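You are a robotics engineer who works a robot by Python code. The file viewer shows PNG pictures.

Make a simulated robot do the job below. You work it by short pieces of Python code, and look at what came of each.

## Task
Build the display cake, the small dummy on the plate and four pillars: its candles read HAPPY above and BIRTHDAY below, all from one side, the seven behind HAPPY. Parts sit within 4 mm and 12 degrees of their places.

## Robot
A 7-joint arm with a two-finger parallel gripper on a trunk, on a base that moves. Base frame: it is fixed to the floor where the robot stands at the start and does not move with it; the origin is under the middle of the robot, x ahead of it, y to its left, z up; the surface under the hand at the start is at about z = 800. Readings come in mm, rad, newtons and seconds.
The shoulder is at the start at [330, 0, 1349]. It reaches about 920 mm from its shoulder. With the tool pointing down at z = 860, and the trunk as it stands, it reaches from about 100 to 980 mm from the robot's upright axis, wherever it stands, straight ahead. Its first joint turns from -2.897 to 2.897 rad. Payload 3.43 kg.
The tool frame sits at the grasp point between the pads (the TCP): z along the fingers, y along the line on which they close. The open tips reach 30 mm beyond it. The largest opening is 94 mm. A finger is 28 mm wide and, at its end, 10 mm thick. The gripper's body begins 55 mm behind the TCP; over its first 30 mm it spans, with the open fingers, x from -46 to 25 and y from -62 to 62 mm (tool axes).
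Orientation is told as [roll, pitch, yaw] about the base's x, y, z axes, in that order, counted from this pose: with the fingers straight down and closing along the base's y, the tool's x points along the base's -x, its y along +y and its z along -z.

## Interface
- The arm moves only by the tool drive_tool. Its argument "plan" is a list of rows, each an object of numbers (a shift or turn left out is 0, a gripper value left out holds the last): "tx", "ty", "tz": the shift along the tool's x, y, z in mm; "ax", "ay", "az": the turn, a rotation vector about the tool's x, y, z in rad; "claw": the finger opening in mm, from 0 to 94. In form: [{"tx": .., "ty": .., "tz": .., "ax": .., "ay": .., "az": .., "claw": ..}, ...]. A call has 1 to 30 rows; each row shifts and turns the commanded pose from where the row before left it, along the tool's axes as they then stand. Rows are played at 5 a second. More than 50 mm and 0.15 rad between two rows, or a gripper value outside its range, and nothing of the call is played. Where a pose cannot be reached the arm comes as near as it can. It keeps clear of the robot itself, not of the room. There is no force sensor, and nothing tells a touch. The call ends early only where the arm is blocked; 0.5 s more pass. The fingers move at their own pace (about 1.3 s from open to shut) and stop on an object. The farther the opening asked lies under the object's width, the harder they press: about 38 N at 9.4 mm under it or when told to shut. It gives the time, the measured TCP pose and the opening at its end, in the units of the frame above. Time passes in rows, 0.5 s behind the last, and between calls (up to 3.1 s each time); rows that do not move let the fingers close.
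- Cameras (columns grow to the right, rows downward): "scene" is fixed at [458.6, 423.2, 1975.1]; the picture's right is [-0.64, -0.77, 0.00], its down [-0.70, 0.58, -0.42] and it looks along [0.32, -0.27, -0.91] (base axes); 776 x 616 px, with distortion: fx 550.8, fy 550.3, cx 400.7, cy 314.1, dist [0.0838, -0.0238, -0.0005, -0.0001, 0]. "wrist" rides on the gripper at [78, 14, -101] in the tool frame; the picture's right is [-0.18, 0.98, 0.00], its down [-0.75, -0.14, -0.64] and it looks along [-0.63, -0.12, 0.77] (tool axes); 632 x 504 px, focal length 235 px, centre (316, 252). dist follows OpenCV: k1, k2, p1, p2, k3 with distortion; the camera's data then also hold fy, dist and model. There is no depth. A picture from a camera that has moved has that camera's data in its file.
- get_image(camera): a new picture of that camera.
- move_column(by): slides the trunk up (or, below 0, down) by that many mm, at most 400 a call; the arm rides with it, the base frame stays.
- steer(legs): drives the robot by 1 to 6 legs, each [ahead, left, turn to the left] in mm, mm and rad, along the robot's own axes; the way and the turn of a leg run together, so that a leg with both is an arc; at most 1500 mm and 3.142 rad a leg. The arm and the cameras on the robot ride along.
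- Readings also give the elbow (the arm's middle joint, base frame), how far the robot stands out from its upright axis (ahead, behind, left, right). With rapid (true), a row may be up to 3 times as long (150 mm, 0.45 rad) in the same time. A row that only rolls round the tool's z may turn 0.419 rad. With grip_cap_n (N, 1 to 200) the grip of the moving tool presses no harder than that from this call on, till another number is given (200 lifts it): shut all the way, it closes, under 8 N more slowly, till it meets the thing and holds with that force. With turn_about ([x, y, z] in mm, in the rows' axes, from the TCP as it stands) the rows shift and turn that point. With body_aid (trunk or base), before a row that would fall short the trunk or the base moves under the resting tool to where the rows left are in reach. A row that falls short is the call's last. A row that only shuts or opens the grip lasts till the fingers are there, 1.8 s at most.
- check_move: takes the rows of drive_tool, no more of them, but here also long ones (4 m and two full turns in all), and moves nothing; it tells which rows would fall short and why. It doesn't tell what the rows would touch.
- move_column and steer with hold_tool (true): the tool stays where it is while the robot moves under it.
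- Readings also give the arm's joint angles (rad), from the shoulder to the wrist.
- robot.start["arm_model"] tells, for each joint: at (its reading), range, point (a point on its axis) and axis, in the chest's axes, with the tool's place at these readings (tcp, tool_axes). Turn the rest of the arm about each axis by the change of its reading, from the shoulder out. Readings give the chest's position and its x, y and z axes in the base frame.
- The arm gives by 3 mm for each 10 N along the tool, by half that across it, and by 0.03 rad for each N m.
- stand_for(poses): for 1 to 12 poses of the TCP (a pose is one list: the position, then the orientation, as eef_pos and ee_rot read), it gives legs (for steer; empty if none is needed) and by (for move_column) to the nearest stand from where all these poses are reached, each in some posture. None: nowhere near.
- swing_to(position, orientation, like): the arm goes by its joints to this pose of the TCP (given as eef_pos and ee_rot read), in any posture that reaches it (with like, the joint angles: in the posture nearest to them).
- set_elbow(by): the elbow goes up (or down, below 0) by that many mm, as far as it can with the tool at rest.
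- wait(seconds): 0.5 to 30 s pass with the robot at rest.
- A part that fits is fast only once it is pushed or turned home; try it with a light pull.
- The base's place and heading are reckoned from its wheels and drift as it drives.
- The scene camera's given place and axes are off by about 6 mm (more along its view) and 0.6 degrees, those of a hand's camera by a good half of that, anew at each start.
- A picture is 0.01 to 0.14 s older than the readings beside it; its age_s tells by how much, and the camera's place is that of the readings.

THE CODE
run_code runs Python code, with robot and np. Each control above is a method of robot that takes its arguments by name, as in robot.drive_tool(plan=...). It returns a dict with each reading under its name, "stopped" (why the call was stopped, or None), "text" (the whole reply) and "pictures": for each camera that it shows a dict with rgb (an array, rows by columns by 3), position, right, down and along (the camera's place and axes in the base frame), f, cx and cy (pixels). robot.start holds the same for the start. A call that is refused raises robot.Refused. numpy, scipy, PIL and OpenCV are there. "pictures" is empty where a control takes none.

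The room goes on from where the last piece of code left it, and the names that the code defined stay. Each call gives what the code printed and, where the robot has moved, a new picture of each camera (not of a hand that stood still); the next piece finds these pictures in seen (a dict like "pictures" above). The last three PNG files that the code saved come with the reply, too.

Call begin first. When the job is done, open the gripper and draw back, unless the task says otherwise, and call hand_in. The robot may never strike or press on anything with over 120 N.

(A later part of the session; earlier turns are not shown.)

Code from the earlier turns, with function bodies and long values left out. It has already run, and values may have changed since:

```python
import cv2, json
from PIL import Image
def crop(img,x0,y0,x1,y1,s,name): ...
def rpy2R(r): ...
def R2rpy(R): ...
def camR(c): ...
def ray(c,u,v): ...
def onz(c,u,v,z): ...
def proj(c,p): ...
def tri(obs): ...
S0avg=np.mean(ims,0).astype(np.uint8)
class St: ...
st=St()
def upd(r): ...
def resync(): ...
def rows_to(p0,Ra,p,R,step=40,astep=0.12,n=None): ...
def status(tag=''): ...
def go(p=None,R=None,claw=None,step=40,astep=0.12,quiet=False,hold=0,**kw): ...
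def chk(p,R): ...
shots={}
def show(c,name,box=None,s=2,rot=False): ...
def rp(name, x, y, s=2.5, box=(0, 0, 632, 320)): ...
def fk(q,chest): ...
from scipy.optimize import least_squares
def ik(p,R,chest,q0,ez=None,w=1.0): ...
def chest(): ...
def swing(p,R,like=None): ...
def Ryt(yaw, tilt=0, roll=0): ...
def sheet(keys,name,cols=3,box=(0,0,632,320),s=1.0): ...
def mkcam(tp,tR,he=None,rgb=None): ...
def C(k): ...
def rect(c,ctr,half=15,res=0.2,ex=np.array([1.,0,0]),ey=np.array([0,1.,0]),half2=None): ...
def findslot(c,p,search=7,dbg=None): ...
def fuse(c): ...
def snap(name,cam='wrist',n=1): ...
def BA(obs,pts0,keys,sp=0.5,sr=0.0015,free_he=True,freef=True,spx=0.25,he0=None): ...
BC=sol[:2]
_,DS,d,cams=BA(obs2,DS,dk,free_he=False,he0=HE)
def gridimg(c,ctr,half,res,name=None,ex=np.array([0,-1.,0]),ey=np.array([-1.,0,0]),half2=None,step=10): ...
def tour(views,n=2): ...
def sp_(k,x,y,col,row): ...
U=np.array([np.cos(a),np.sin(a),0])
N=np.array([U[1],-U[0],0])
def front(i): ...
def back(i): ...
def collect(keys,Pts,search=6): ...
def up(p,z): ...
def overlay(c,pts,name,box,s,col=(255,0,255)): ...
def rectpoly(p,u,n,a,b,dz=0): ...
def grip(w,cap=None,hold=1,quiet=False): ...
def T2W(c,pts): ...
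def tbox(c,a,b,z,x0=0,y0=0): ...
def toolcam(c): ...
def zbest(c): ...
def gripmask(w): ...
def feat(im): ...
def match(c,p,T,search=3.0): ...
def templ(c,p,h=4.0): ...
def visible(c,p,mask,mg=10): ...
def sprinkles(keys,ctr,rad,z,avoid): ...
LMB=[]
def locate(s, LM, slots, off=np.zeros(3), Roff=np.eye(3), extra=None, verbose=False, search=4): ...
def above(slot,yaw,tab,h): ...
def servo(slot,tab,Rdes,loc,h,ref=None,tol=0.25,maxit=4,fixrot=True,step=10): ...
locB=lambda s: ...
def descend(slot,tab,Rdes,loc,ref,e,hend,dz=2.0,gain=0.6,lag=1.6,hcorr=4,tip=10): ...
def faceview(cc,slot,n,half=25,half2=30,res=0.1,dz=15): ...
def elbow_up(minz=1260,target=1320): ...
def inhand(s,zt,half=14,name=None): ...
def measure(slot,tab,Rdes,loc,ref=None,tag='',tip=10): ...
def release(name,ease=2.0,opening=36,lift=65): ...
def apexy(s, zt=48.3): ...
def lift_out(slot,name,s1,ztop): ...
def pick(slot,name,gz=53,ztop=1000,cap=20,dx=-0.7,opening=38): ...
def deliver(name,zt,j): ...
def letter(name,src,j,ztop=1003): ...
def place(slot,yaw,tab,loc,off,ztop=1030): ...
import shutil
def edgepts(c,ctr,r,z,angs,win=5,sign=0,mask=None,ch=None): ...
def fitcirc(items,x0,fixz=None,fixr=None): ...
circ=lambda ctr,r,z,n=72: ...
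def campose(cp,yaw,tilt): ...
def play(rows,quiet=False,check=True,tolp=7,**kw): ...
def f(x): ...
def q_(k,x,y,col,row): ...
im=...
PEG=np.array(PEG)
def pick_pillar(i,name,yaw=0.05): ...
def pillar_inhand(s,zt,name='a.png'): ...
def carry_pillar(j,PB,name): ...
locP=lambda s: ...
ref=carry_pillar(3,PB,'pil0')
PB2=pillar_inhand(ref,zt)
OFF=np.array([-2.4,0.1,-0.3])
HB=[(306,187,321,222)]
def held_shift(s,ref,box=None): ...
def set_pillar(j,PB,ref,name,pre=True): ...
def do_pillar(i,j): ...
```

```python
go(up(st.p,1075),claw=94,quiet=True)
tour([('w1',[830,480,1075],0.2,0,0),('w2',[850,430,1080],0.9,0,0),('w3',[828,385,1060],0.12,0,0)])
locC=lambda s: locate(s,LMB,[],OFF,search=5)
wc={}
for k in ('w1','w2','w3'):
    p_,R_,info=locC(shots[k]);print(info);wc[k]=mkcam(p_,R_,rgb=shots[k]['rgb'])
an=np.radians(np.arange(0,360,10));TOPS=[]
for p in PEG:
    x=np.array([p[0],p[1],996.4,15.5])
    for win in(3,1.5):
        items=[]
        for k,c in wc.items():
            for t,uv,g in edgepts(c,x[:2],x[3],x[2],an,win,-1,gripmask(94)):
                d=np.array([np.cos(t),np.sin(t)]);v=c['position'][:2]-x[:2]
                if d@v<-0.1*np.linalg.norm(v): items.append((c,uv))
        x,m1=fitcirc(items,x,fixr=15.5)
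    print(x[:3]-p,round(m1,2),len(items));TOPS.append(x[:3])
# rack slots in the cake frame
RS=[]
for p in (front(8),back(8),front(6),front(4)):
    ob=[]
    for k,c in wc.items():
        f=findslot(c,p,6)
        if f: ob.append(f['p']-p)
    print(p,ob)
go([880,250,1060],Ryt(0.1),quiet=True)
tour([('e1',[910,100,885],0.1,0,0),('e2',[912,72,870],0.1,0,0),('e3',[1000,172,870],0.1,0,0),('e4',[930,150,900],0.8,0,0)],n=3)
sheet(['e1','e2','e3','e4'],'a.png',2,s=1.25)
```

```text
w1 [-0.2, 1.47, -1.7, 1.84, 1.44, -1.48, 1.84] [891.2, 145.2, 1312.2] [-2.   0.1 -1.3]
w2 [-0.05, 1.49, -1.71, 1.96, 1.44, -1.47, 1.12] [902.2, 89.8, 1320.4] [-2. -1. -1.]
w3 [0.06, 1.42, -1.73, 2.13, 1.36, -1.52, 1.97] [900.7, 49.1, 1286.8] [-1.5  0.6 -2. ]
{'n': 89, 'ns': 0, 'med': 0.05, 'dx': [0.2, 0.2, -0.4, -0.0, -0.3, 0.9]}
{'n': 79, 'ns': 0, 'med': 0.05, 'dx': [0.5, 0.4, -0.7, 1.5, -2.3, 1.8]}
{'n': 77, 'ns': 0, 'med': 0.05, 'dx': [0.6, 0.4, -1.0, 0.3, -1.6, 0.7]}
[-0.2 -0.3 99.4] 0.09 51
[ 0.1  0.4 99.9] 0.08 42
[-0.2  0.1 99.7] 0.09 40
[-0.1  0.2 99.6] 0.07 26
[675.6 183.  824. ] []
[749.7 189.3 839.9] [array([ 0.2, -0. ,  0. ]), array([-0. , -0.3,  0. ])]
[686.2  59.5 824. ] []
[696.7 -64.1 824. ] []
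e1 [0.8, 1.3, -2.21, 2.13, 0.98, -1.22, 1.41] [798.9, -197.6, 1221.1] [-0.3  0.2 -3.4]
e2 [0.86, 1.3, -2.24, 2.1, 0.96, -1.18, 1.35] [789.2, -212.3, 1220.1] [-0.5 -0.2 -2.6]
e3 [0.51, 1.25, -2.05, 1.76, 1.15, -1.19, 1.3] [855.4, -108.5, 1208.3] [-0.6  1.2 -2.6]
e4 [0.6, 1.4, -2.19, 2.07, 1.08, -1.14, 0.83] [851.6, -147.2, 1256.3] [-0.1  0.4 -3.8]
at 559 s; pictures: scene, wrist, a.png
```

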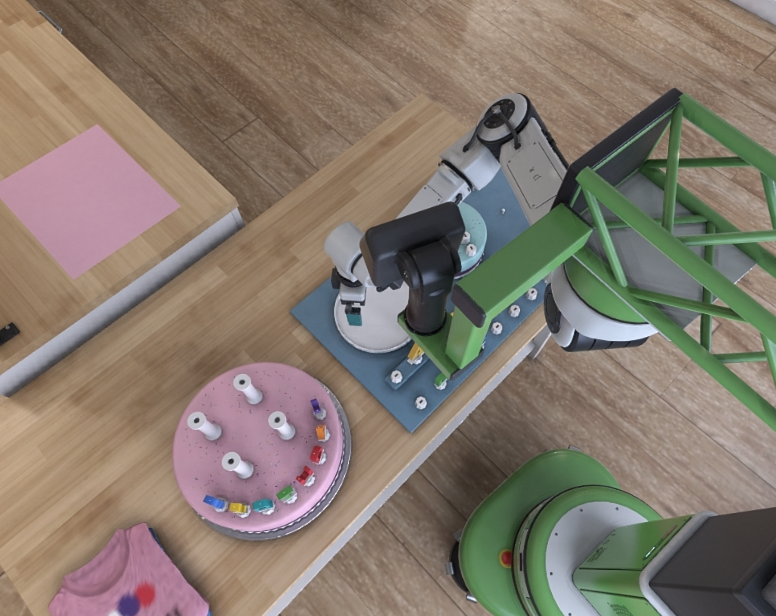

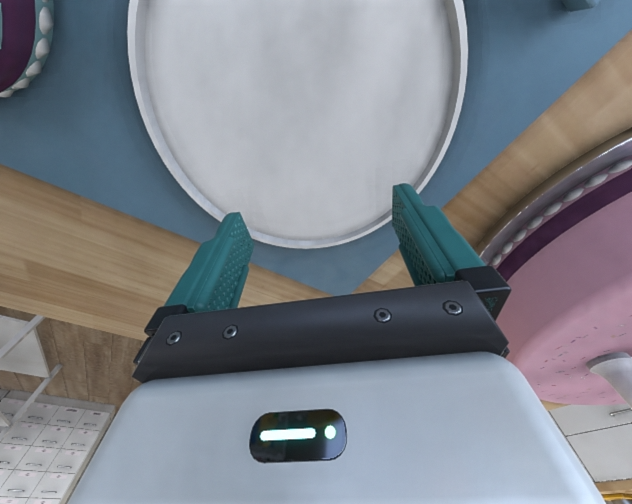

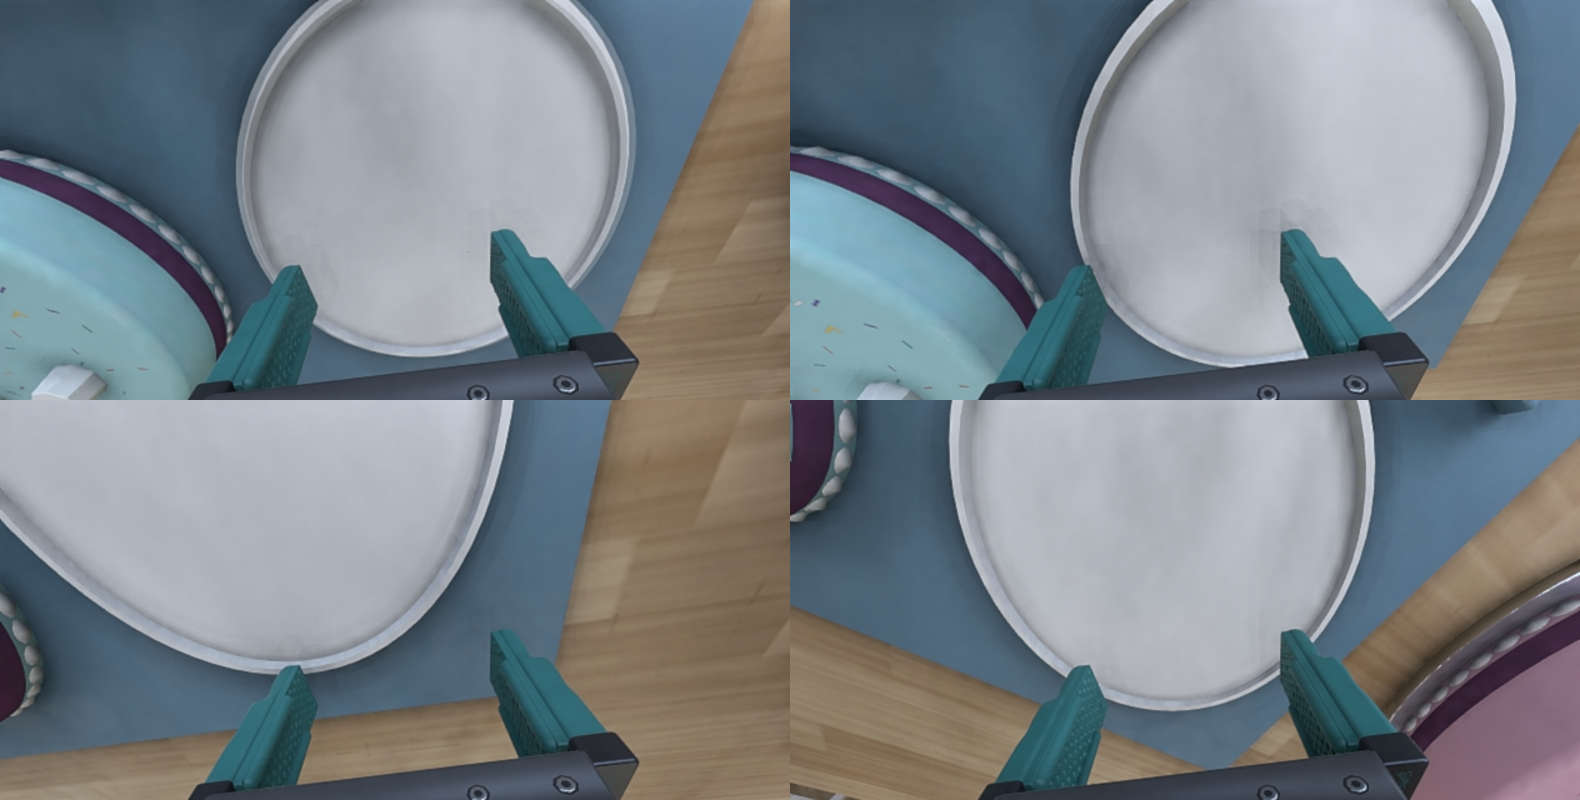

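```python
an=np.radians(np.arange(0,360,5))
ims=[gridimg(C(k),[910,140,825.4],160,0.6) for k in ('w3','e1','e2','e3','e4')]+[gridimg(seen['scene'],[920,135,825.4],160,0.6)]
Image.fromarray(np.vstack([np.hstack(ims[:3]),np.hstack(ims[3:])])).save('a.png')
show(shots['e1'],'b.png',(150,0,560,320),3.5)
print(st.r['text'])
```

```text
time_s: 559.0
eef_pos: [929.9, 150.4, 896.2]
ee_rot: [-0.003, -0.002, 0.805]
width: 94.0
joint angles: [0.602, 1.4, -2.19, 2.073, 1.08, -1.138, 0.831]
elbow: [851.6, -147.2, 1256.3]
joints allow a turn about the tool's z of: [2.967, -4.014]
trunk travel left (down, up): [-536.0, 74.0]
robot x, y, heading: [208.7, 35.5, -0.004]
stands out: [781.0, 450.0, 328.0, 327.0]
chest position: [534.3, 35.7, 1340.1]
chest axes: [[1.0, -0.0028, -0.0002], [0.0028, 1.0, 0.0], [0.0002, 0.0, 1.0]]
at 559 s; pictures: a.png, b.png
```

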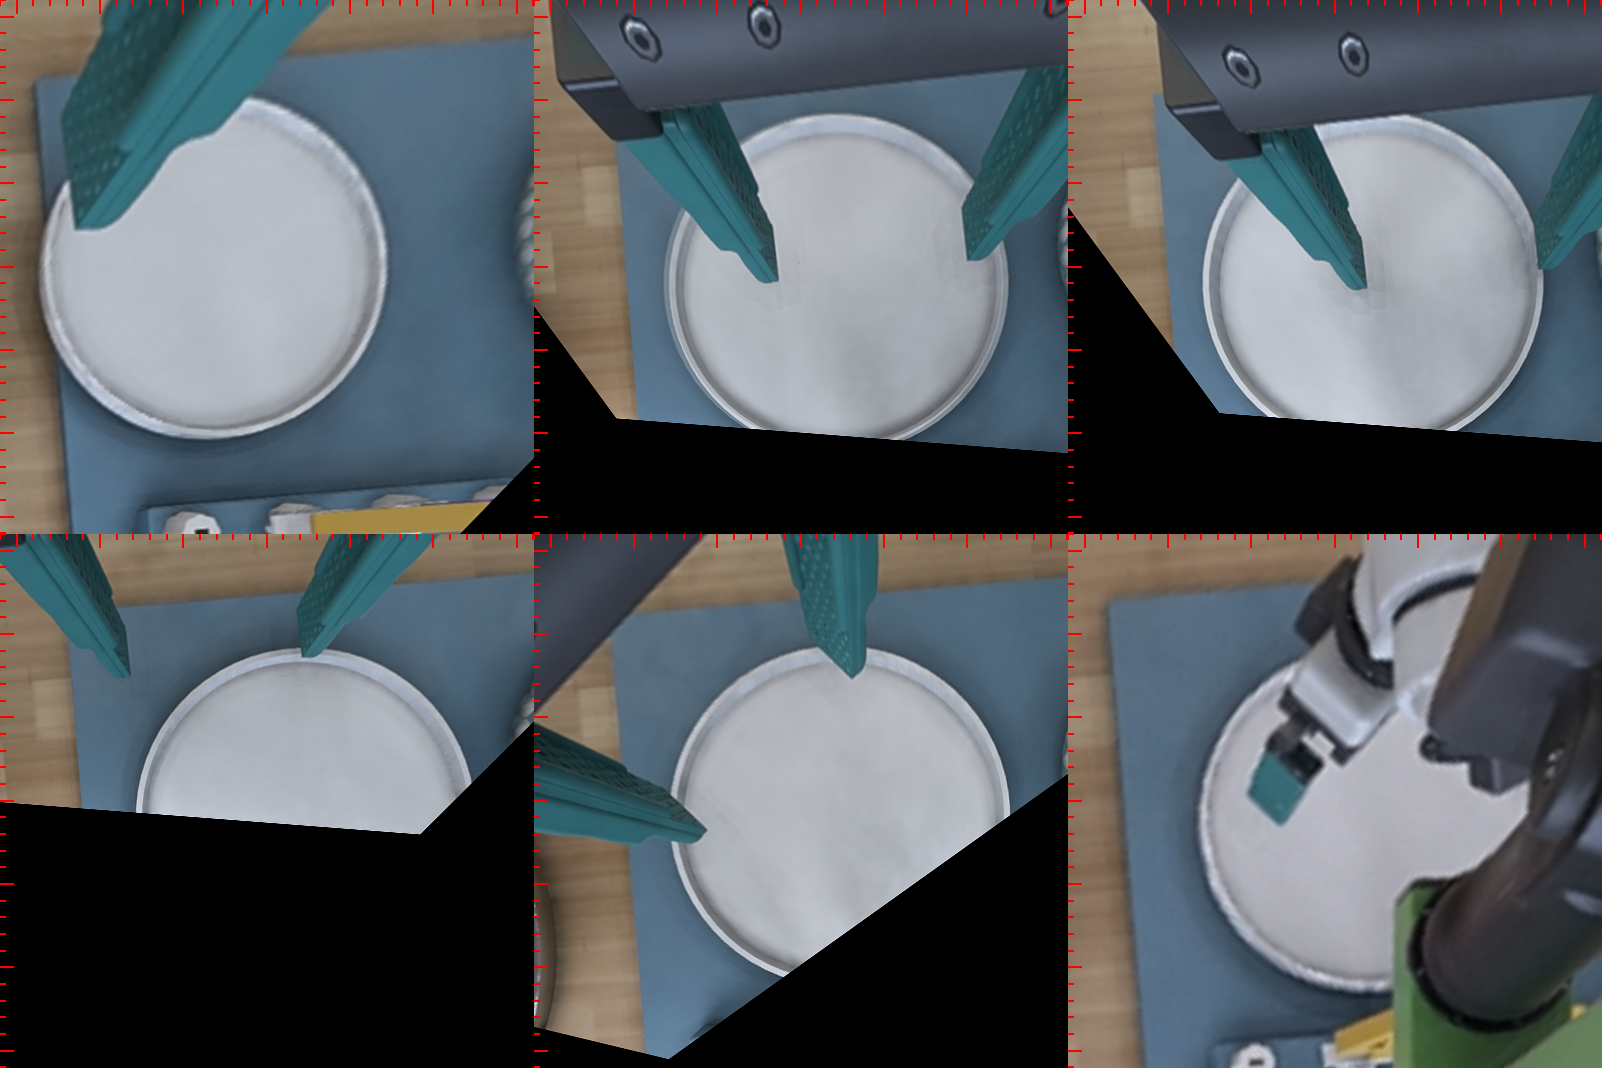

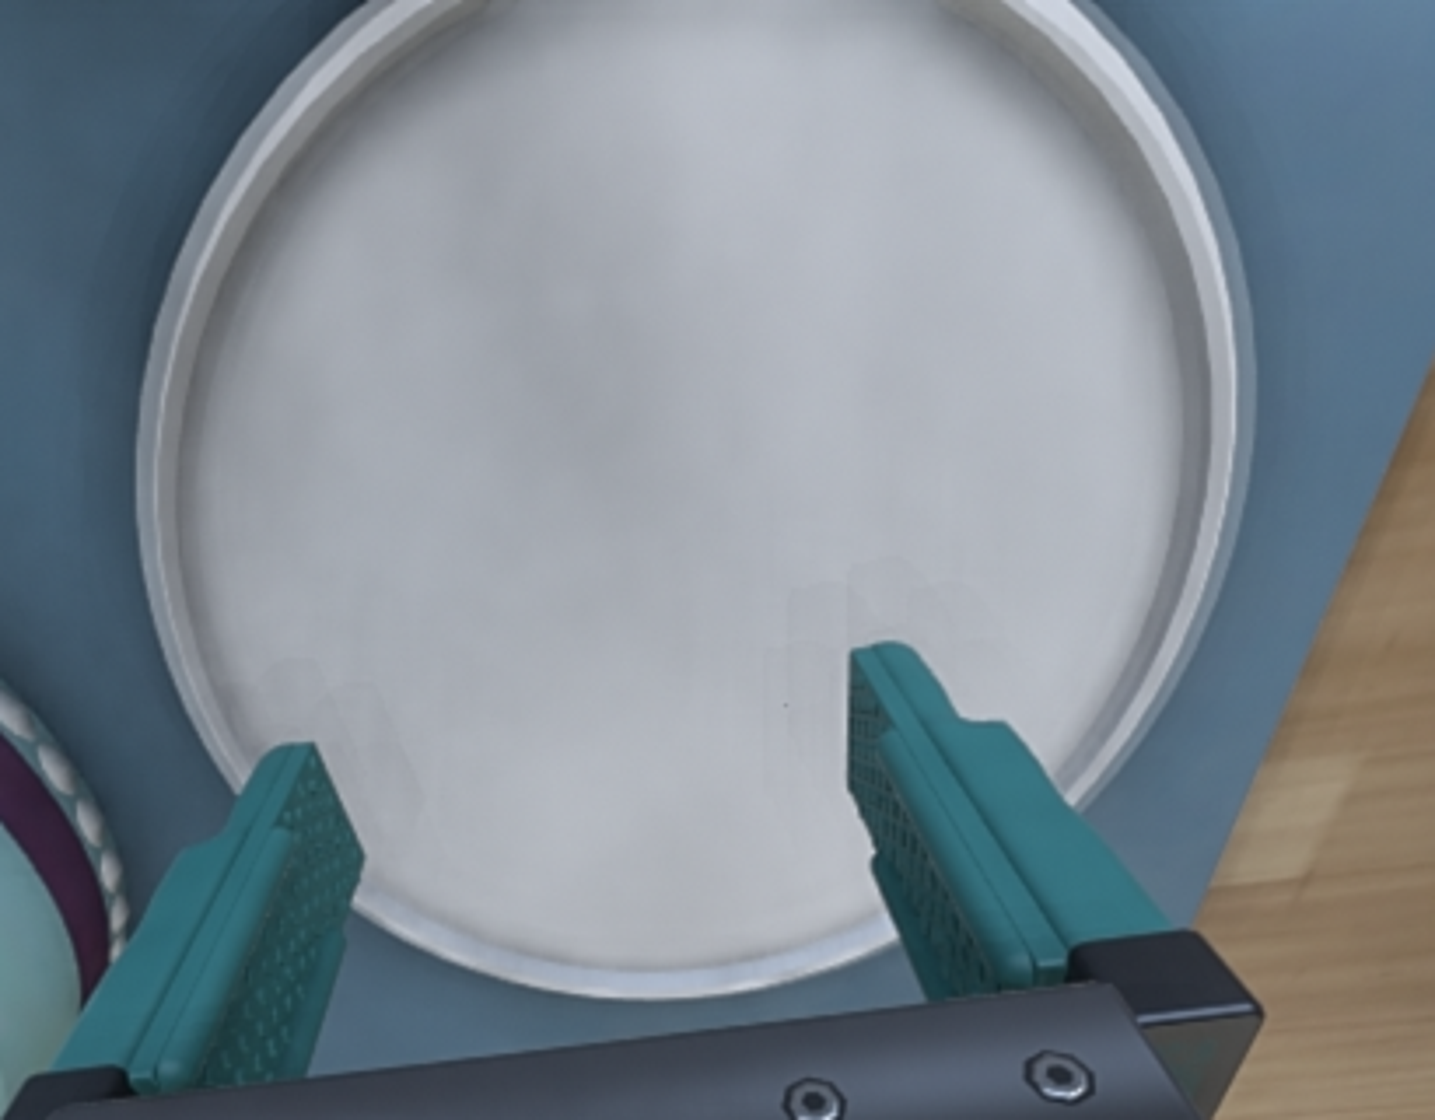

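```python
go([930,150,960],step=20,quiet=True);go([920,130,1010],Ryt(0.1),step=25,hold=2);snap('e5',n=2)
x=np.array([899,117,825.4,102.2])
for win in (5,2):
    items=[]
    for k in ('e2','e3','e4','e5'):
        c=C(k)
        for t,uv,g in edgepts(c,x[:2],x[3],x[2],an,win,-1,gripmask(94)):
            d=np.array([np.cos(t),np.sin(t)]);p=x[:2]+d*x[3]
            if d@(c['position'][:2]-p)<0: items.append((c,uv))
    x,m=fitcirc(items,x);print(x,m,len(items))
PL2=x.copy()
# radial profiles on the rim-top plane against viewing slope
import matplotlib;matplotlib.use('Agg');import matplotlib.pyplot as plt
rows=[];lab=[]
for k in ('e2','e3','e4'):
    c=C(k)
    for t in np.radians(np.arange(0,360,10)):
        d=np.array([np.cos(t),np.sin(t),0]);p=PL2[:3]+d*98
        if not(visible(c,p,gripmask(94),15) and visible(c,p-12*d,gripmask(94),5)): continue
        sl=(p-c['position'])@d/(c['position'][2]-p[2])
        im,_,_=rect(c,p-4*d,16,0.04,d,np.array([-d[1],d[0],0]),0.4);rows.append((sl,im))
rows.sort(key=lambda r:r[0])
im=np.vstack([r[1] for r in rows]);im=np.clip((im.astype(float)-90)*2,0,255).astype(np.uint8).copy()
for i,r in enumerate(rows): cv2.putText(im,'%.2f'%r[0],(5,i*21+15),0,0.45,(255,0,0),1)
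for rr in range(80,110,2): im[::5,int((rr-78)/0.04)]=(255,0,0) if rr%10==0 else (0,160,0)
Image.fromarray(im).save('a.png')
d=np.abs(robot.get_image(camera='scene')['pictures']['scene']['rgb'].astype(float)-S0avg).mean(2)
Image.fromarray(np.clip(d*4,0,255).astype(np.uint8)).save('b.png')
```

```text
t 561.8 pos [920.3, 130.8, 1007.2] rot [-0.001, 0.001, 0.104] w 94.0 err [ 0.3  0.8 -2.8] [-1.  1.  4.] q [0.74, 1.52, -1.96, 2.29, 1.27, -1.32, 1.5] 
[900.6 117.1 825.6 102.1] 0.22338521918720744 160
[900.7 117.1 825.4 102.2] 0.2012186442830881 162
Traceback (most recent call last):
  File "code63", line 14, in <module>
    import matplotlib;matplotlib.use('Agg');import matplotlib.pyplot as plt
    ^^^^^^^^^^^^^^^^^
ModuleNotFoundError: No module named 'matplotlib'
at 562 s; pictures: scene, wrist
```

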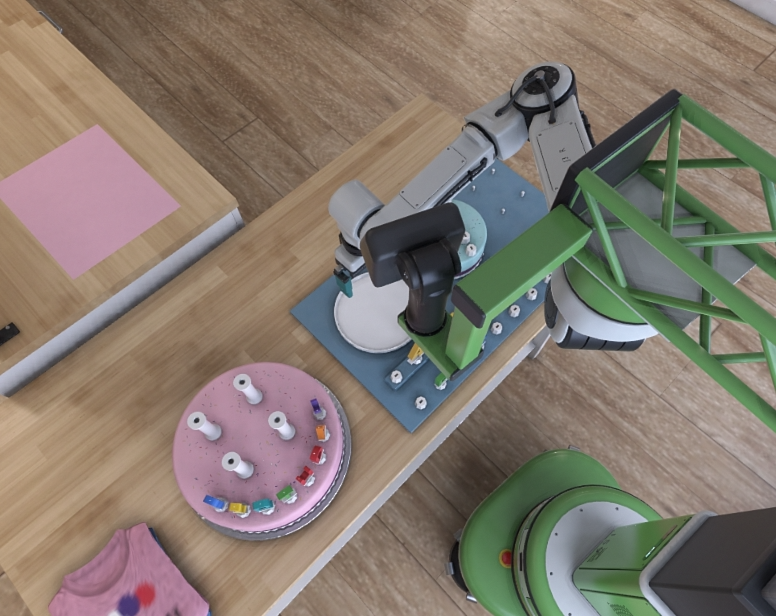

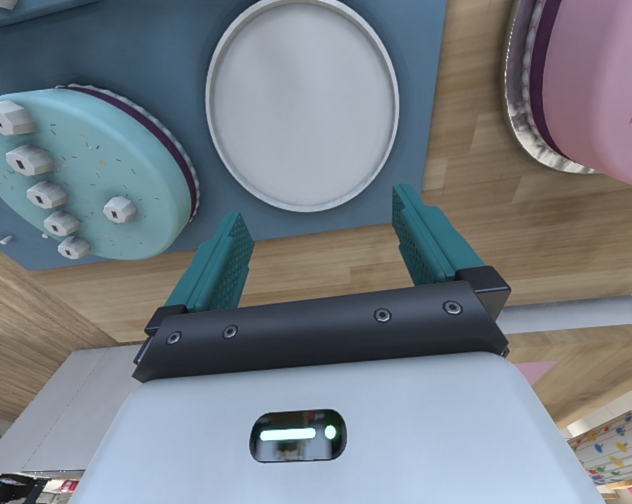

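```python
rows=[]
for k in ('e2','e3','e4','e5'):
    c=C(k)
    for t in np.radians(np.arange(0,360,15)):
        d=np.array([np.cos(t),np.sin(t),0]);p=PL2[:3]+d*98
        if not(visible(c,p,gripmask(94),15) and visible(c,p-12*d,gripmask(94),5)): continue
        sl=(p-c['position'])@d/(c['position'][2]-p[2])
        im,_,_=rect(c,p-4*d,16,0.04,d,np.array([-d[1],d[0],0]),0.4);rows.append((sl,im))
rows.sort(key=lambda r:r[0])
im=np.vstack([r[1] for r in rows]);im=np.clip((im.astype(float)-90)*2,0,255).astype(np.uint8).copy()
for i,r in enumerate(rows): cv2.putText(im,'%.2f'%r[0],(5,i*21+15),0,0.45,(255,0,0),1)
for rr in range(80,110,2): im[::5,int((rr-78)/0.04)]=(255,0,0) if rr%10==0 else (0,160,0)
Image.fromarray(im).save('a.png')
d=np.abs(robot.get_image(camera='scene')['pictures']['scene']['rgb'].astype(float)-S0avg).mean(2)
Image.fromarray(np.clip(d*4,0,255).astype(np.uint8)).save('b.png')
for j,p in enumerate(DS):
    f=findslot(C('e5'),p,8); print(j,f and f['p']-p)
```

```text
0 [-0.7  0.3  0. ]
1 [-0.6  0.5  0. ]
2 [-0.3  0.6  0. ]
3 [-0.3  0.7  0. ]
4 None
5 [-0.3  0.2  0. ]
at 562 s; pictures: a.png, b.png
```

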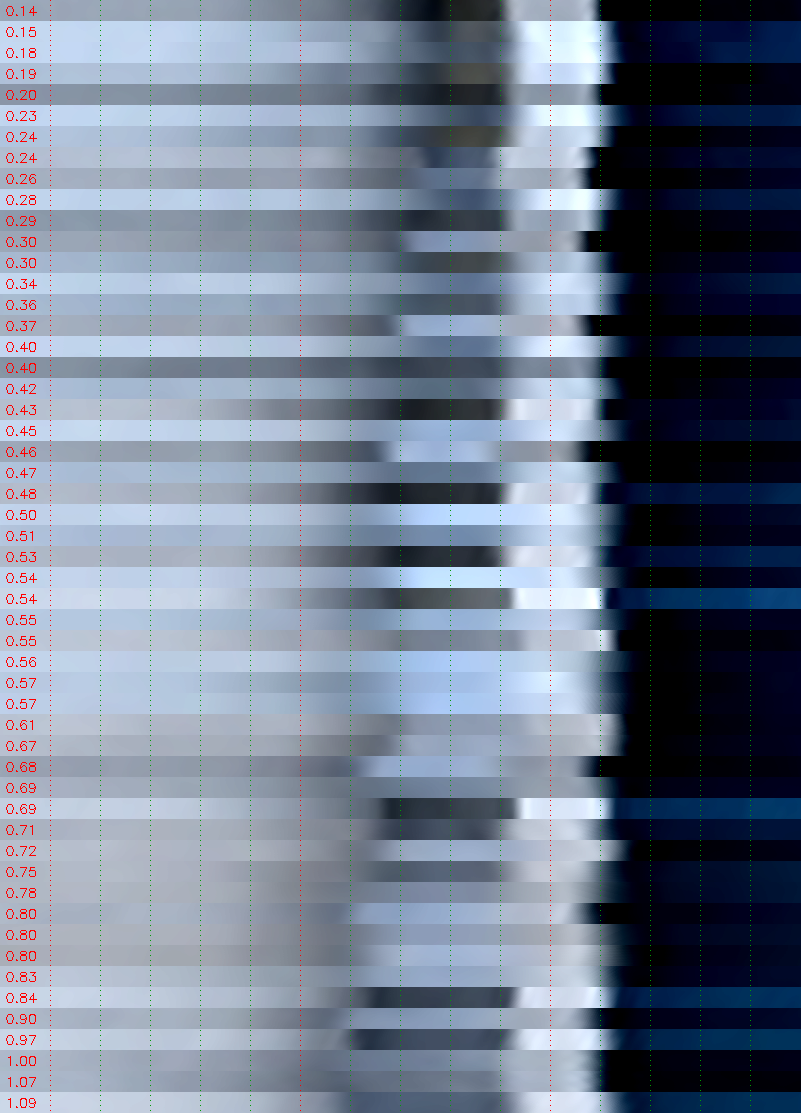

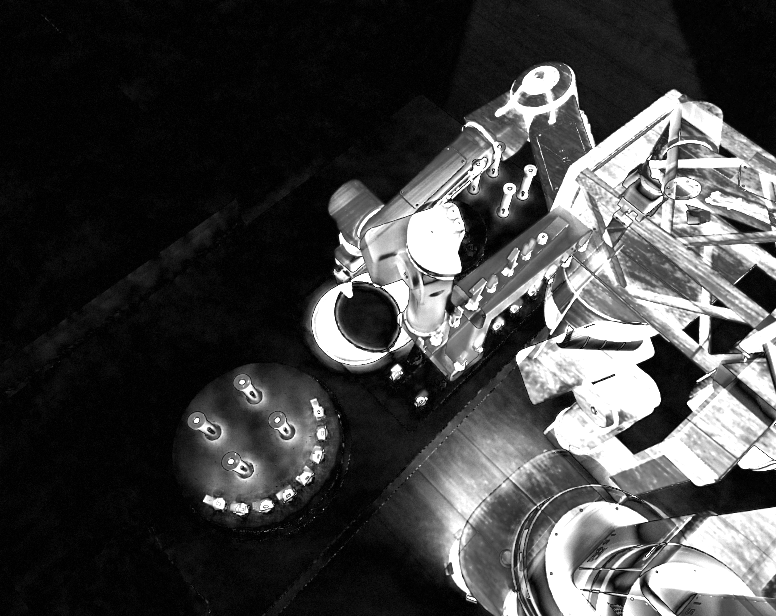

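```python
for ch in ([535,35,1340],[390,90,1380],[390,160,1380]):
  for y,yaw in ((400,-0.3),(430,-0.3),(430,-0.5),(460,-0.5)):
    p,R=campose([537+(350-y)*0.08,y,814.5],yaw,-1.33)
    q,e,el=ik(p,R,np.array(ch,float),np.array([0.53,0.26,-2.31,1.33,-0.94,-1.88,2.11]))
    tip=p+R[:,2]*30;bod=p-R[:,2]*55+R[:,1]*62
    print(ch,y,yaw,p,np.round(q,2).tolist(),round(e,1),el,'tip clr',round(np.linalg.norm(tip[:2]-BC)-155),'body clr',round(np.linalg.norm(bod[:2]-BC)-155))
# sight lines
for y in (378,400,430,460):
    cp=np.array([537+(350-y)*0.08,y]);d=PL2[:2]-cp;D=np.linalg.norm(d);b=np.arctan2(d[1],d[0])
    rail=back(8)[:2]+U[:2]*27+N[:2]*17-cp; v=BC-cp
    print(y,'visible lateral range',round(D*np.tan(np.arctan2(rail[1],rail[0])-b)),round(D*np.tan(np.arctan2(v[1],v[0])-np.arcsin(182/np.linalg.norm(v))-b)))
```

```text
[535, 35, 1340] 400 -0.3 [640.4 352.1 868.1] [0.31, -0.73, -1.07, 1.3, -2.21, -1.28, 2.06] 0.0 [ 320.5  137.7 1052.9] tip clr 49 body clr 56
[535, 35, 1340] 430 -0.3 [638.  382.1 868.1] [0.41, -0.72, -1.17, 1.2, -2.22, -1.32, 2.07] 0.0 [ 333.3  160.8 1052.8] tip clr 30 body clr 52
[535, 35, 1340] 430 -0.5 [626.4 361.7 868.1] [0.5, -0.78, -1.16, 1.14, -2.23, -1.47, 2.15] 0.0 [ 332.6  185.5 1065.4] tip clr 57 body clr 51
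[535, 35, 1340] 460 -0.5 [624.  391.7 868.1] [0.61, -0.77, -1.26, 1.02, -2.24, -1.53, 2.17] 0.0 [ 349.9  208.3 1066.7] tip clr 40 body clr 48
[390, 90, 1380] 400 -0.3 [640.4 352.1 868.1] [0.52, 0.18, -2.21, 1.32, -1.05, -1.82, 2.02] 0.0 [ 443.7   93.6 1011.3] tip clr 49 body clr 56
[390, 90, 1380] 430 -0.3 [638.  382.1 868.1] [-0.87, 0.0, -0.59, 1.21, -1.28, -1.66, 1.96] 0.0 [ 394.6  128.1 1009.4] tip clr 30 body clr 52
[390, 90, 1380] 430 -0.5 [626.4 361.7 868.1] [0.65, -0.59, -1.13, 1.18, -2.15, -1.21, 2.09] 0.0 [ 255.6  233.7 1063.4] tip clr 57 body clr 51
[390, 90, 1380] 460 -0.5 [624.  391.7 868.1] [-2.39, 0.57, 1.85, 1.07, -2.12, -1.29, 2.09] 0.0 [ 273.4  247.3 1062.8] tip clr 40 body clr 48
[390, 160, 1380] 400 -0.3 [640.4 352.1 868.1] [0.65, 0.42, -2.57, 1.51, -0.84, -1.98, 2.15] 0.0 [ 499.4  102.1 1028.6] tip clr 49 body clr 56
[390, 160, 1380] 430 -0.3 [638.  382.1 868.1] [0.67, 0.31, -2.47, 1.43, -0.94, -1.91, 2.08] 0.0 [ 470.6  125.9 1017.8] tip clr 30 body clr 52
[390, 160, 1380] 430 -0.5 [626.4 361.7 868.1] [0.77, 0.22, -2.47, 1.39, -0.95, -2.01, 2.11] 0.0 [ 444.9  139.6 1012. ] tip clr 57 body clr 51
[390, 160, 1380] 460 -0.5 [624.  391.7 868.1] [0.58, 0.14, -2.22, 1.3, -1.01, -1.97, 2.08] 0.0 [ 429.8  169.7 1009.7] tip clr 40 body clr 48
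378 visible lateral range 4 162
400 visible lateral range -5 141
430 visible lateral range -17 110
460 visible lateral range -28 77
at 562 s; pictures: none, as the robot has not moved
```

```python
go([900,150,1070],Ryt(0.1,-0.2),claw=4,quiet=True)
r=robot.steer(legs=[[-145,55,0]]);upd(r);resync()
r=robot.move_column(by=45);upd(r);resync();print(r['text'])
go([690,280,1040],Ryt(0.2,-0.55));print(st.r['elbow'])
go([650,310,1010],Ryt(0.1,-0.75));print(st.r['elbow'])
p,R=campose([535,370,880],-0.25,-1.28);print(p,chk(p,R))
```

```text
time_s: 566.5
eef_pos: [756.0, 204.4, 1111.0]
ee_rot: [0.001, -0.198, 0.103]
width: 5.0
joint angles: [0.742, 1.576, -1.901, 2.501, 1.105, -1.398, 1.716]
elbow: [687.1, -134.7, 1376.8]
trunk travel left (down, up): [-582.0, 28.0]
robot x, y, heading: [58.3, 91.7, -0.006]
stands out: [731.0, 450.0, 344.0, 339.0]
chest position: [391.2, 89.9, 1385.1]
chest axes: [[1.0, -0.0055, -0.0002], [0.0055, 1.0, 0.0], [0.0002, 0.0, 1.0]]
 t 568.4 pos [690.7, 280.4, 1042.2] rot [0.003, -0.55, 0.2] w 5.0 err [0.7 0.4 2.2] [3. 1. 2.] q [0.6, 1.1, -2.25, 2.52, 0.23, -1.76, 1.8] 
[670.5, -69.7, 1198.5]
 t 569.3 pos [649.9, 310.4, 1010.3] rot [-0.001, -0.756, 0.099] w 5.0 err [-0.1  0.4  0.3] [-0. -6. -2.] q [0.42, 0.94, -2.41, 2.39, -0.11, -1.96, 1.99] 
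[656.5, -7.8, 1148.8]
[647.2 326.9 927.7] every row is in reach
at 569 s; pictures: scene, wrist
```

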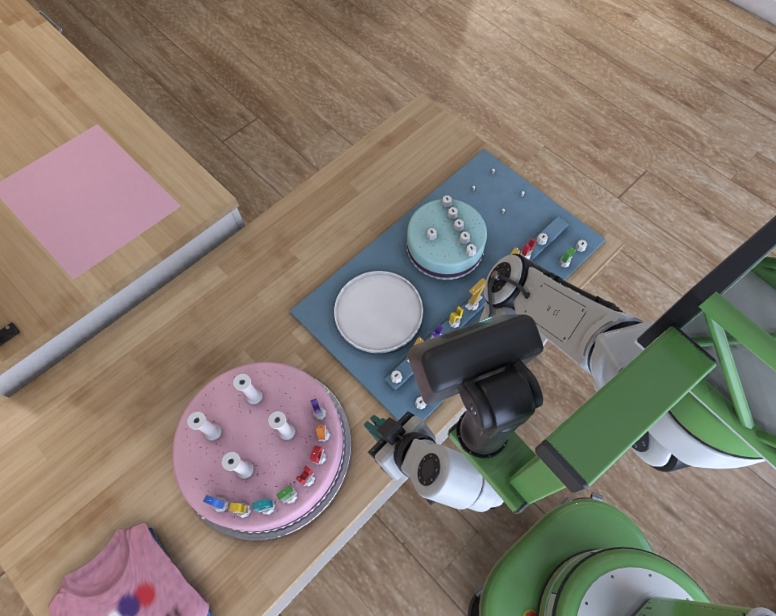

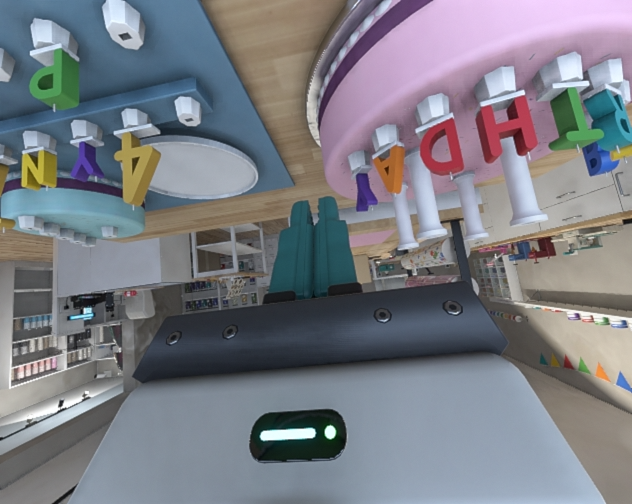

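```python
go(p,R,quiet=True)
ims=[];lows=[]
for y,yaw in ((375,-0.33),(405,-0.4),(432,-0.47),(458,-0.53)):
    p,R=campose([536+(350-y)*0.08,y,812.5],yaw,-1.33)
    try: go(p,R,step=15,hold=2)
    except RuntimeError as e: print(e);break
    s=snap('lowz%d'%y,n=6);c=C(s);print(c['position'],st.r['elbow']);lows.append('lowz%d'%y)
    d=np.array([PL2[0]-c['position'][0],PL2[1]-c['position'][1],0]);d/=np.linalg.norm(d)
    ims.append(gridimg(c,[PL2[0],PL2[1],815],130,0.17,ex=np.array([d[1],-d[0],0]),ey=np.array([0,0,-1.]),half2=20))
Image.fromarray(np.vstack(ims)).save('a.png')
```

```text
t 572.4 pos [641.4, 323.8, 866.9] rot [0.005, -1.331, -0.336] w 5.0 err [ 1.4 -0.1  0.8] [ 1. -1. -1.] q [0.5, 0.28, -2.33, 1.36, -0.91, -1.92, 2.11] 
[534.8 375.1 813.8] [474.0, 73.2, 1023.3]
 t 573.5 pos [631.9, 346.2, 866.0] rot [-0.008, -1.335, -0.393] w 5.0 err [-1.8 -0.4 -0.1] [-4. -4. -1.] q [0.39, 0.11, -2.02, 1.23, -1.07, -1.85, 2.06] 
[529.9 404.6 811.7] [429.5, 110.6, 1015.4]
 t 574.5 pos [627.5, 367.2, 865.8] rot [0.001, -1.332, -0.473] w 5.0 err [ 0.3  0.6 -0.3] [-1. -2. -2.] q [0.58, -0.2, -1.76, 1.11, -1.5, -1.62, 2.01] 
[528.6 432.6 812.2] [344.9, 163.5, 1023.0]
 t 575.4 pos [621.1, 386.3, 866.6] rot [-0.001, -1.331, -0.527] w 5.0 err [ 0.  -0.6  0.5] [-1. -1.  2.] q [0.8, -0.32, -1.82, 1.0, -1.64, -1.59, 2.05] 
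[527.  456.9 812.2] [326.3, 206.1, 1037.3]
at 575 s; pictures: scene, wrist, a.png
```

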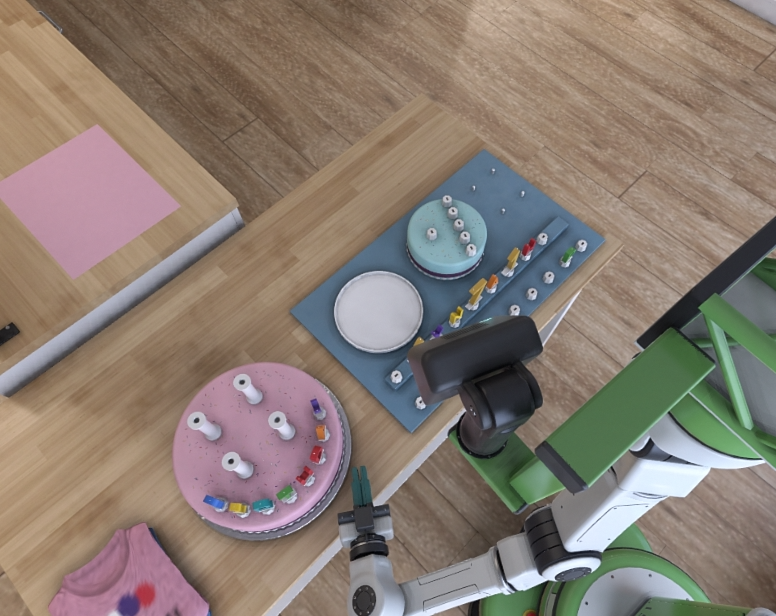

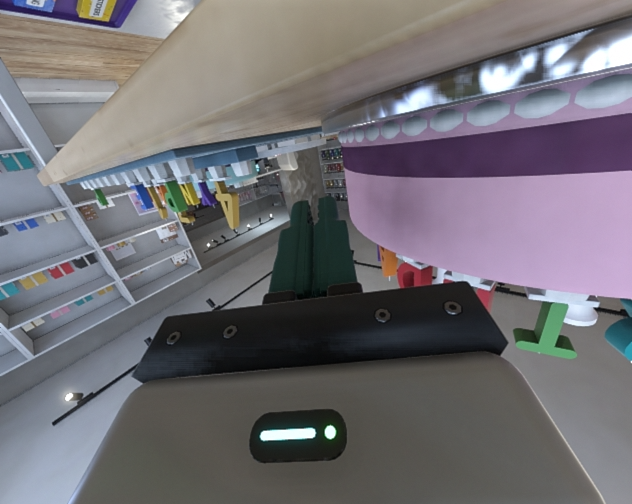

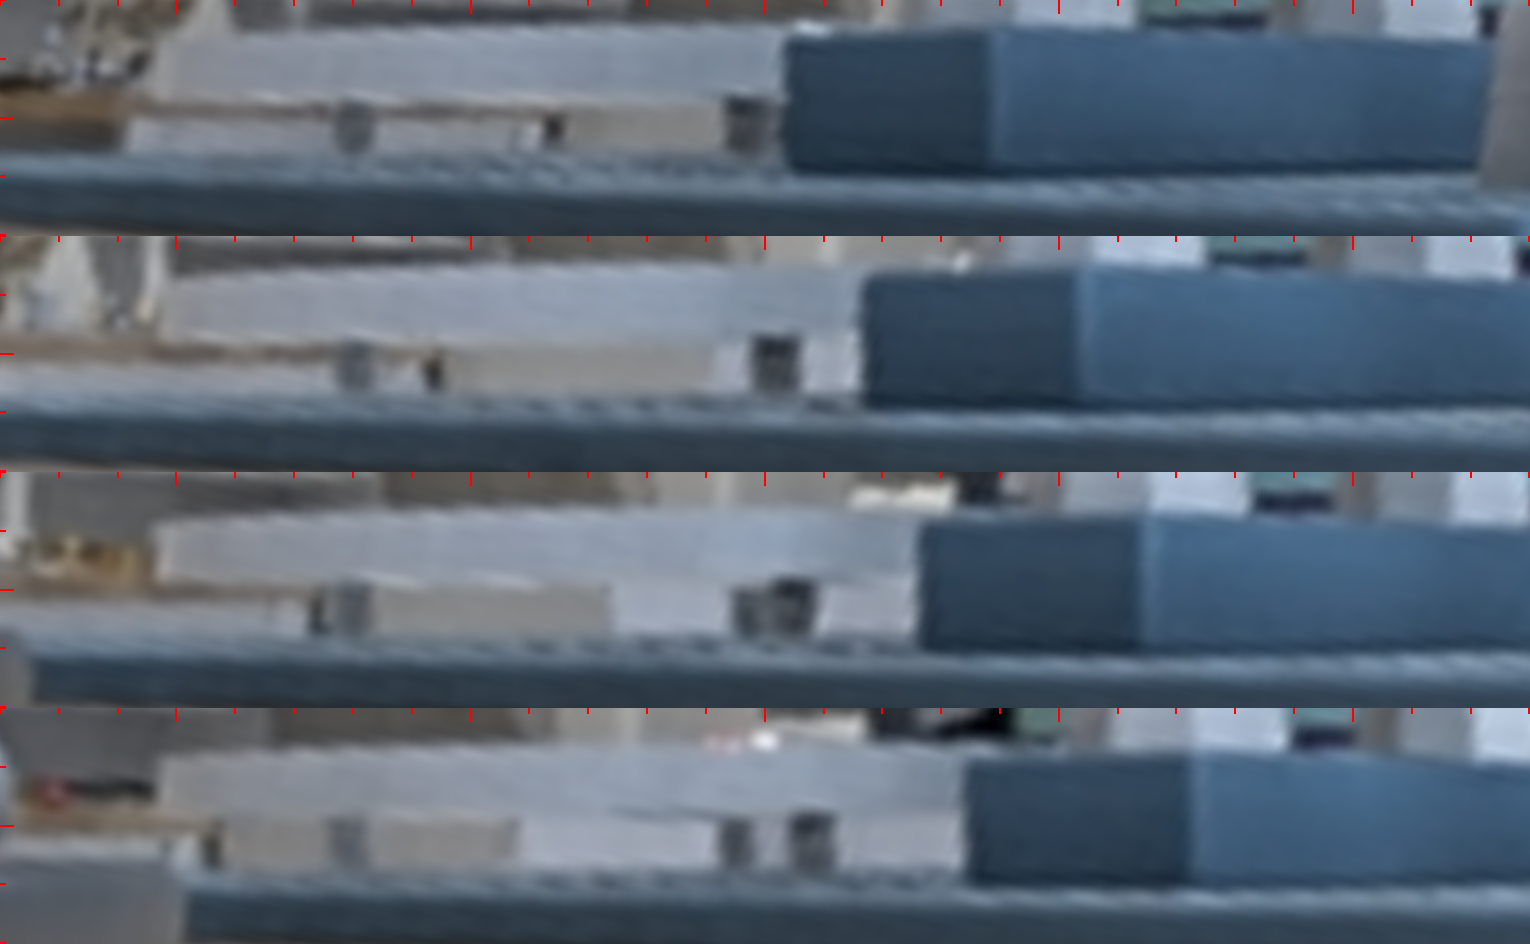

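```python
data={'lowz375':(353,747,None),'lowz405':(355,776,None),'lowz432':(351,793,749),'lowz458':(348,811,735)}
def f(x):
    res=[]
    for i,(k,px) in enumerate(data.items()):
        c=C(k);cp=c['position'][:2];d=PL2[:2]-cp;D=np.linalg.norm(d);d/=D;ex=np.array([d[1],-d[0]])
        for j,a_ in enumerate((0,np.pi/2,-np.pi/2)):
            if px[j] is None: continue
            q=PL2[:2]+70.7*np.array([np.cos(x[0]+a_),np.sin(x[0]+a_)])-cp
            res.append(q@ex*D/(q@d)+x[1+i]-(px[j]*0.17-130))
    return res
so=least_squares(f,[np.radians(55),0,0,0,0]);print(np.degrees(so.x[0]),so.x[1:],np.round(so.fun,2))
STUD_A2=so.x[0]
for y,yaw in ((432,-0.47),(405,-0.4),(375,-0.33),(345,-0.27)):
    p,R=campose([536+(350-y)*0.08,y,816],yaw,-1.33);go(p,R,step=15,quiet=True)
p,R=campose([537,345,885],-0.2,-1.25);go(p,R,step=25);print(st.r['elbow'])
go([660,290,1020],Ryt(0.2,-0.65));print(st.r['elbow'])
```

```text
52.73020321832039 [0.2 1.2 0.6 0.5] [-0.1  0.1  0.  -0.  -0.2  0.2  0.   0.1 -0.2  0.1]
 t 579.9 pos [652.3, 308.2, 929.5] rot [-0.003, -1.247, -0.194] w 5.0 err [-0.2  0.9  0.4] [-0.  3.  3.] q [-0.22, -0.42, -0.7, 1.68, -1.58, -1.1, 1.64] 
[262.0, 86.0, 1035.2]
 t 581.4 pos [658.5, 289.5, 1021.4] rot [-0.003, -0.65, 0.203] w 5.0 err [-1.5 -0.5  1.4] [-2. -0.  1.] q [-0.16, -0.32, -0.79, 2.37, -0.6, -1.55, 0.48] 
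[294.4, 101.4, 1028.0]
at 581 s; pictures: scene, wrist
```

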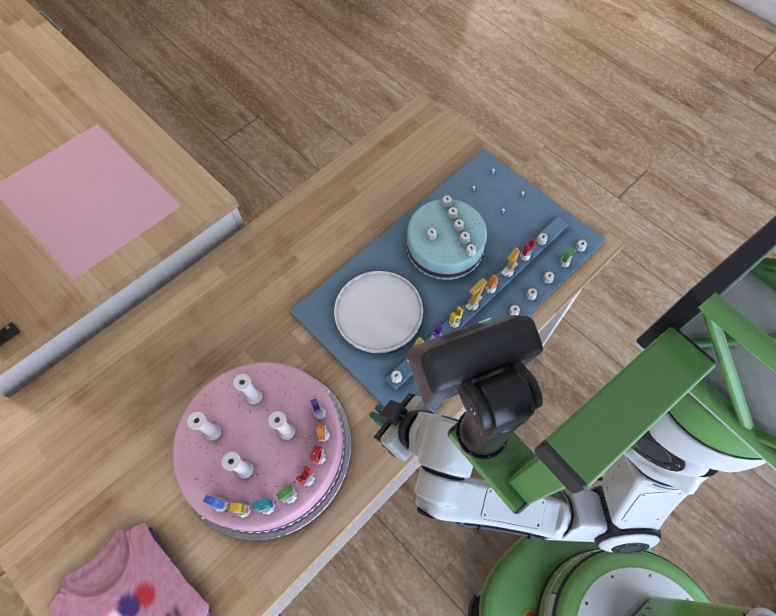

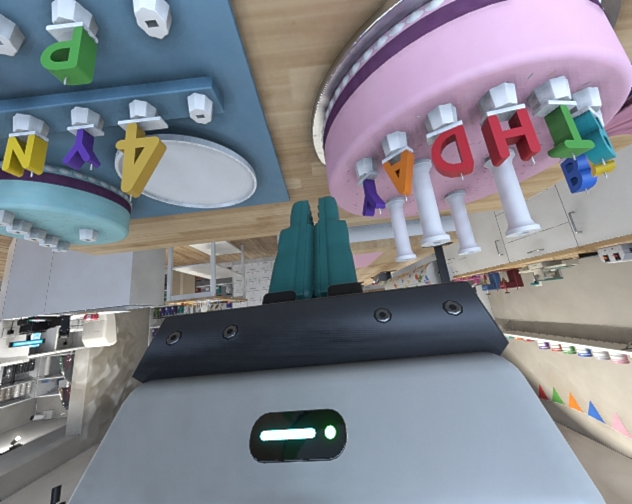

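```python
go([720,200,1110],Ryt(0.1,-0.8));print(st.r['elbow'])
go([790,60,1150],Ryt(0.0,-0.8));print(st.r['elbow'])
try: swing([800,20,1150],Ryt(0.0,-0.5))
except robot.Refused as e: print(e)
```

```text
t 584.4 pos [720.2, 200.8, 1111.3] rot [-0.002, -0.803, 0.102] w 5.0 err [0.2 0.8 1.3] [-1. -3.  1.] q [0.96, -0.58, -1.38, 2.56, -0.58, -1.49, -0.22] 
[307.5, 271.8, 1072.7]
would fall short: row 1, 3 (row 1: joint 4 at its end (1 is at the shoulder); short by 21.0 mm and 0.017 rad; another posture of the arm reaches the last pose; with body_aid the robot looks for a place from which the rows are in reach)
Traceback (most recent call last):
  File "code69", line 3, in <module>
    go([790,60,1150],Ryt(0.0,-0.8));print(st.r['elbow'])
    ~~^^^^^^^^^^^^^^^^^^^^^^^^^^^^^
  File "code4", line 41, in go
    return play(rows,quiet,**kw)
  File "code51", line 8, in play
    if 'every row' not in tx: print(tx); raise RuntimeError('would fall short')
                                         ^^^^^^^^^^^^^^^^^^^^^^^^^^^^^^^^^^^^^^
RuntimeError: would fall short
at 584 s; pictures: scene, wrist
```

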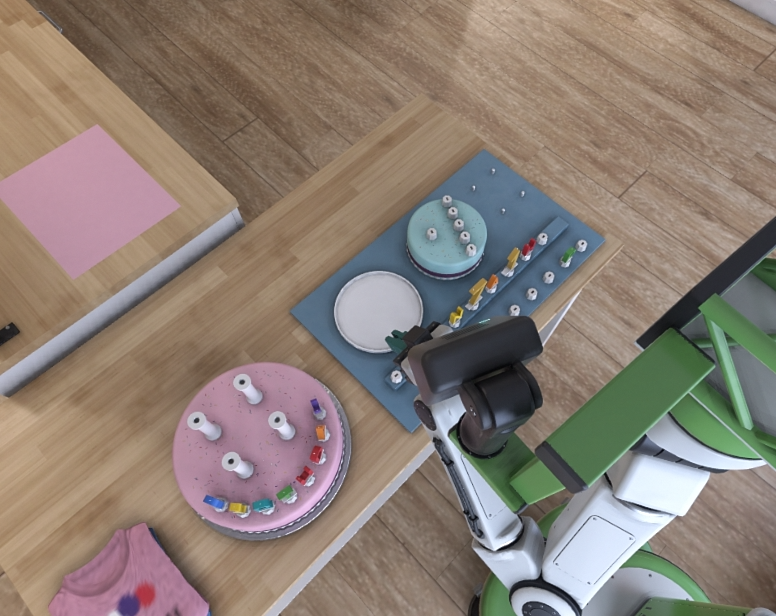

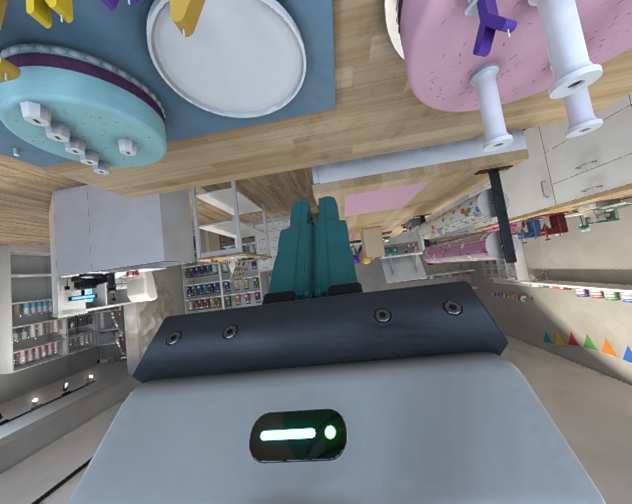

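```python
go([850,130,1140],Ryt(0.0,-0.9));print(st.r['elbow'])
r=robot.set_elbow(by=-200);upd(r);print(r['elbow'],r['joint angles'])
try: swing([850,130,1140],Ryt(0.0,-0.9))
except robot.Refused as e: print(e)
```

```text
t 585.7 pos [848.5, 128.9, 1142.1] rot [-0.005, -0.895, 0.001] w 5.0 err [-1.5 -1.1  2.1] [-3.  5. -3.] q [1.78, -0.44, -1.94, 2.35, -0.39, -1.54, -0.21] 
[462.5, 248.6, 1057.8]
[457.7, 173.2, 1032.3] [1.977, -0.223, -2.243, 2.36, -0.323, -1.583, 0.024]
like [1.04, 1.28, -2.08, 2.44, 0.09, -1.47, 1.59] 0.0068045962195417906 [ 595.9 -194.9 1262.3]
 t 591.8 pos [849.7, 130.6, 1139.9] rot [0.007, -0.903, -0.01] w 5.0 err [-0.3  0.6 -0.1] [ 4. -3. -5.] q [1.05, 1.21, -2.05, 2.44, 0.08, -1.49, 1.52] 
elbow [584.3, -191.6, 1241.4]
at 592 s; pictures: scene, wrist
```

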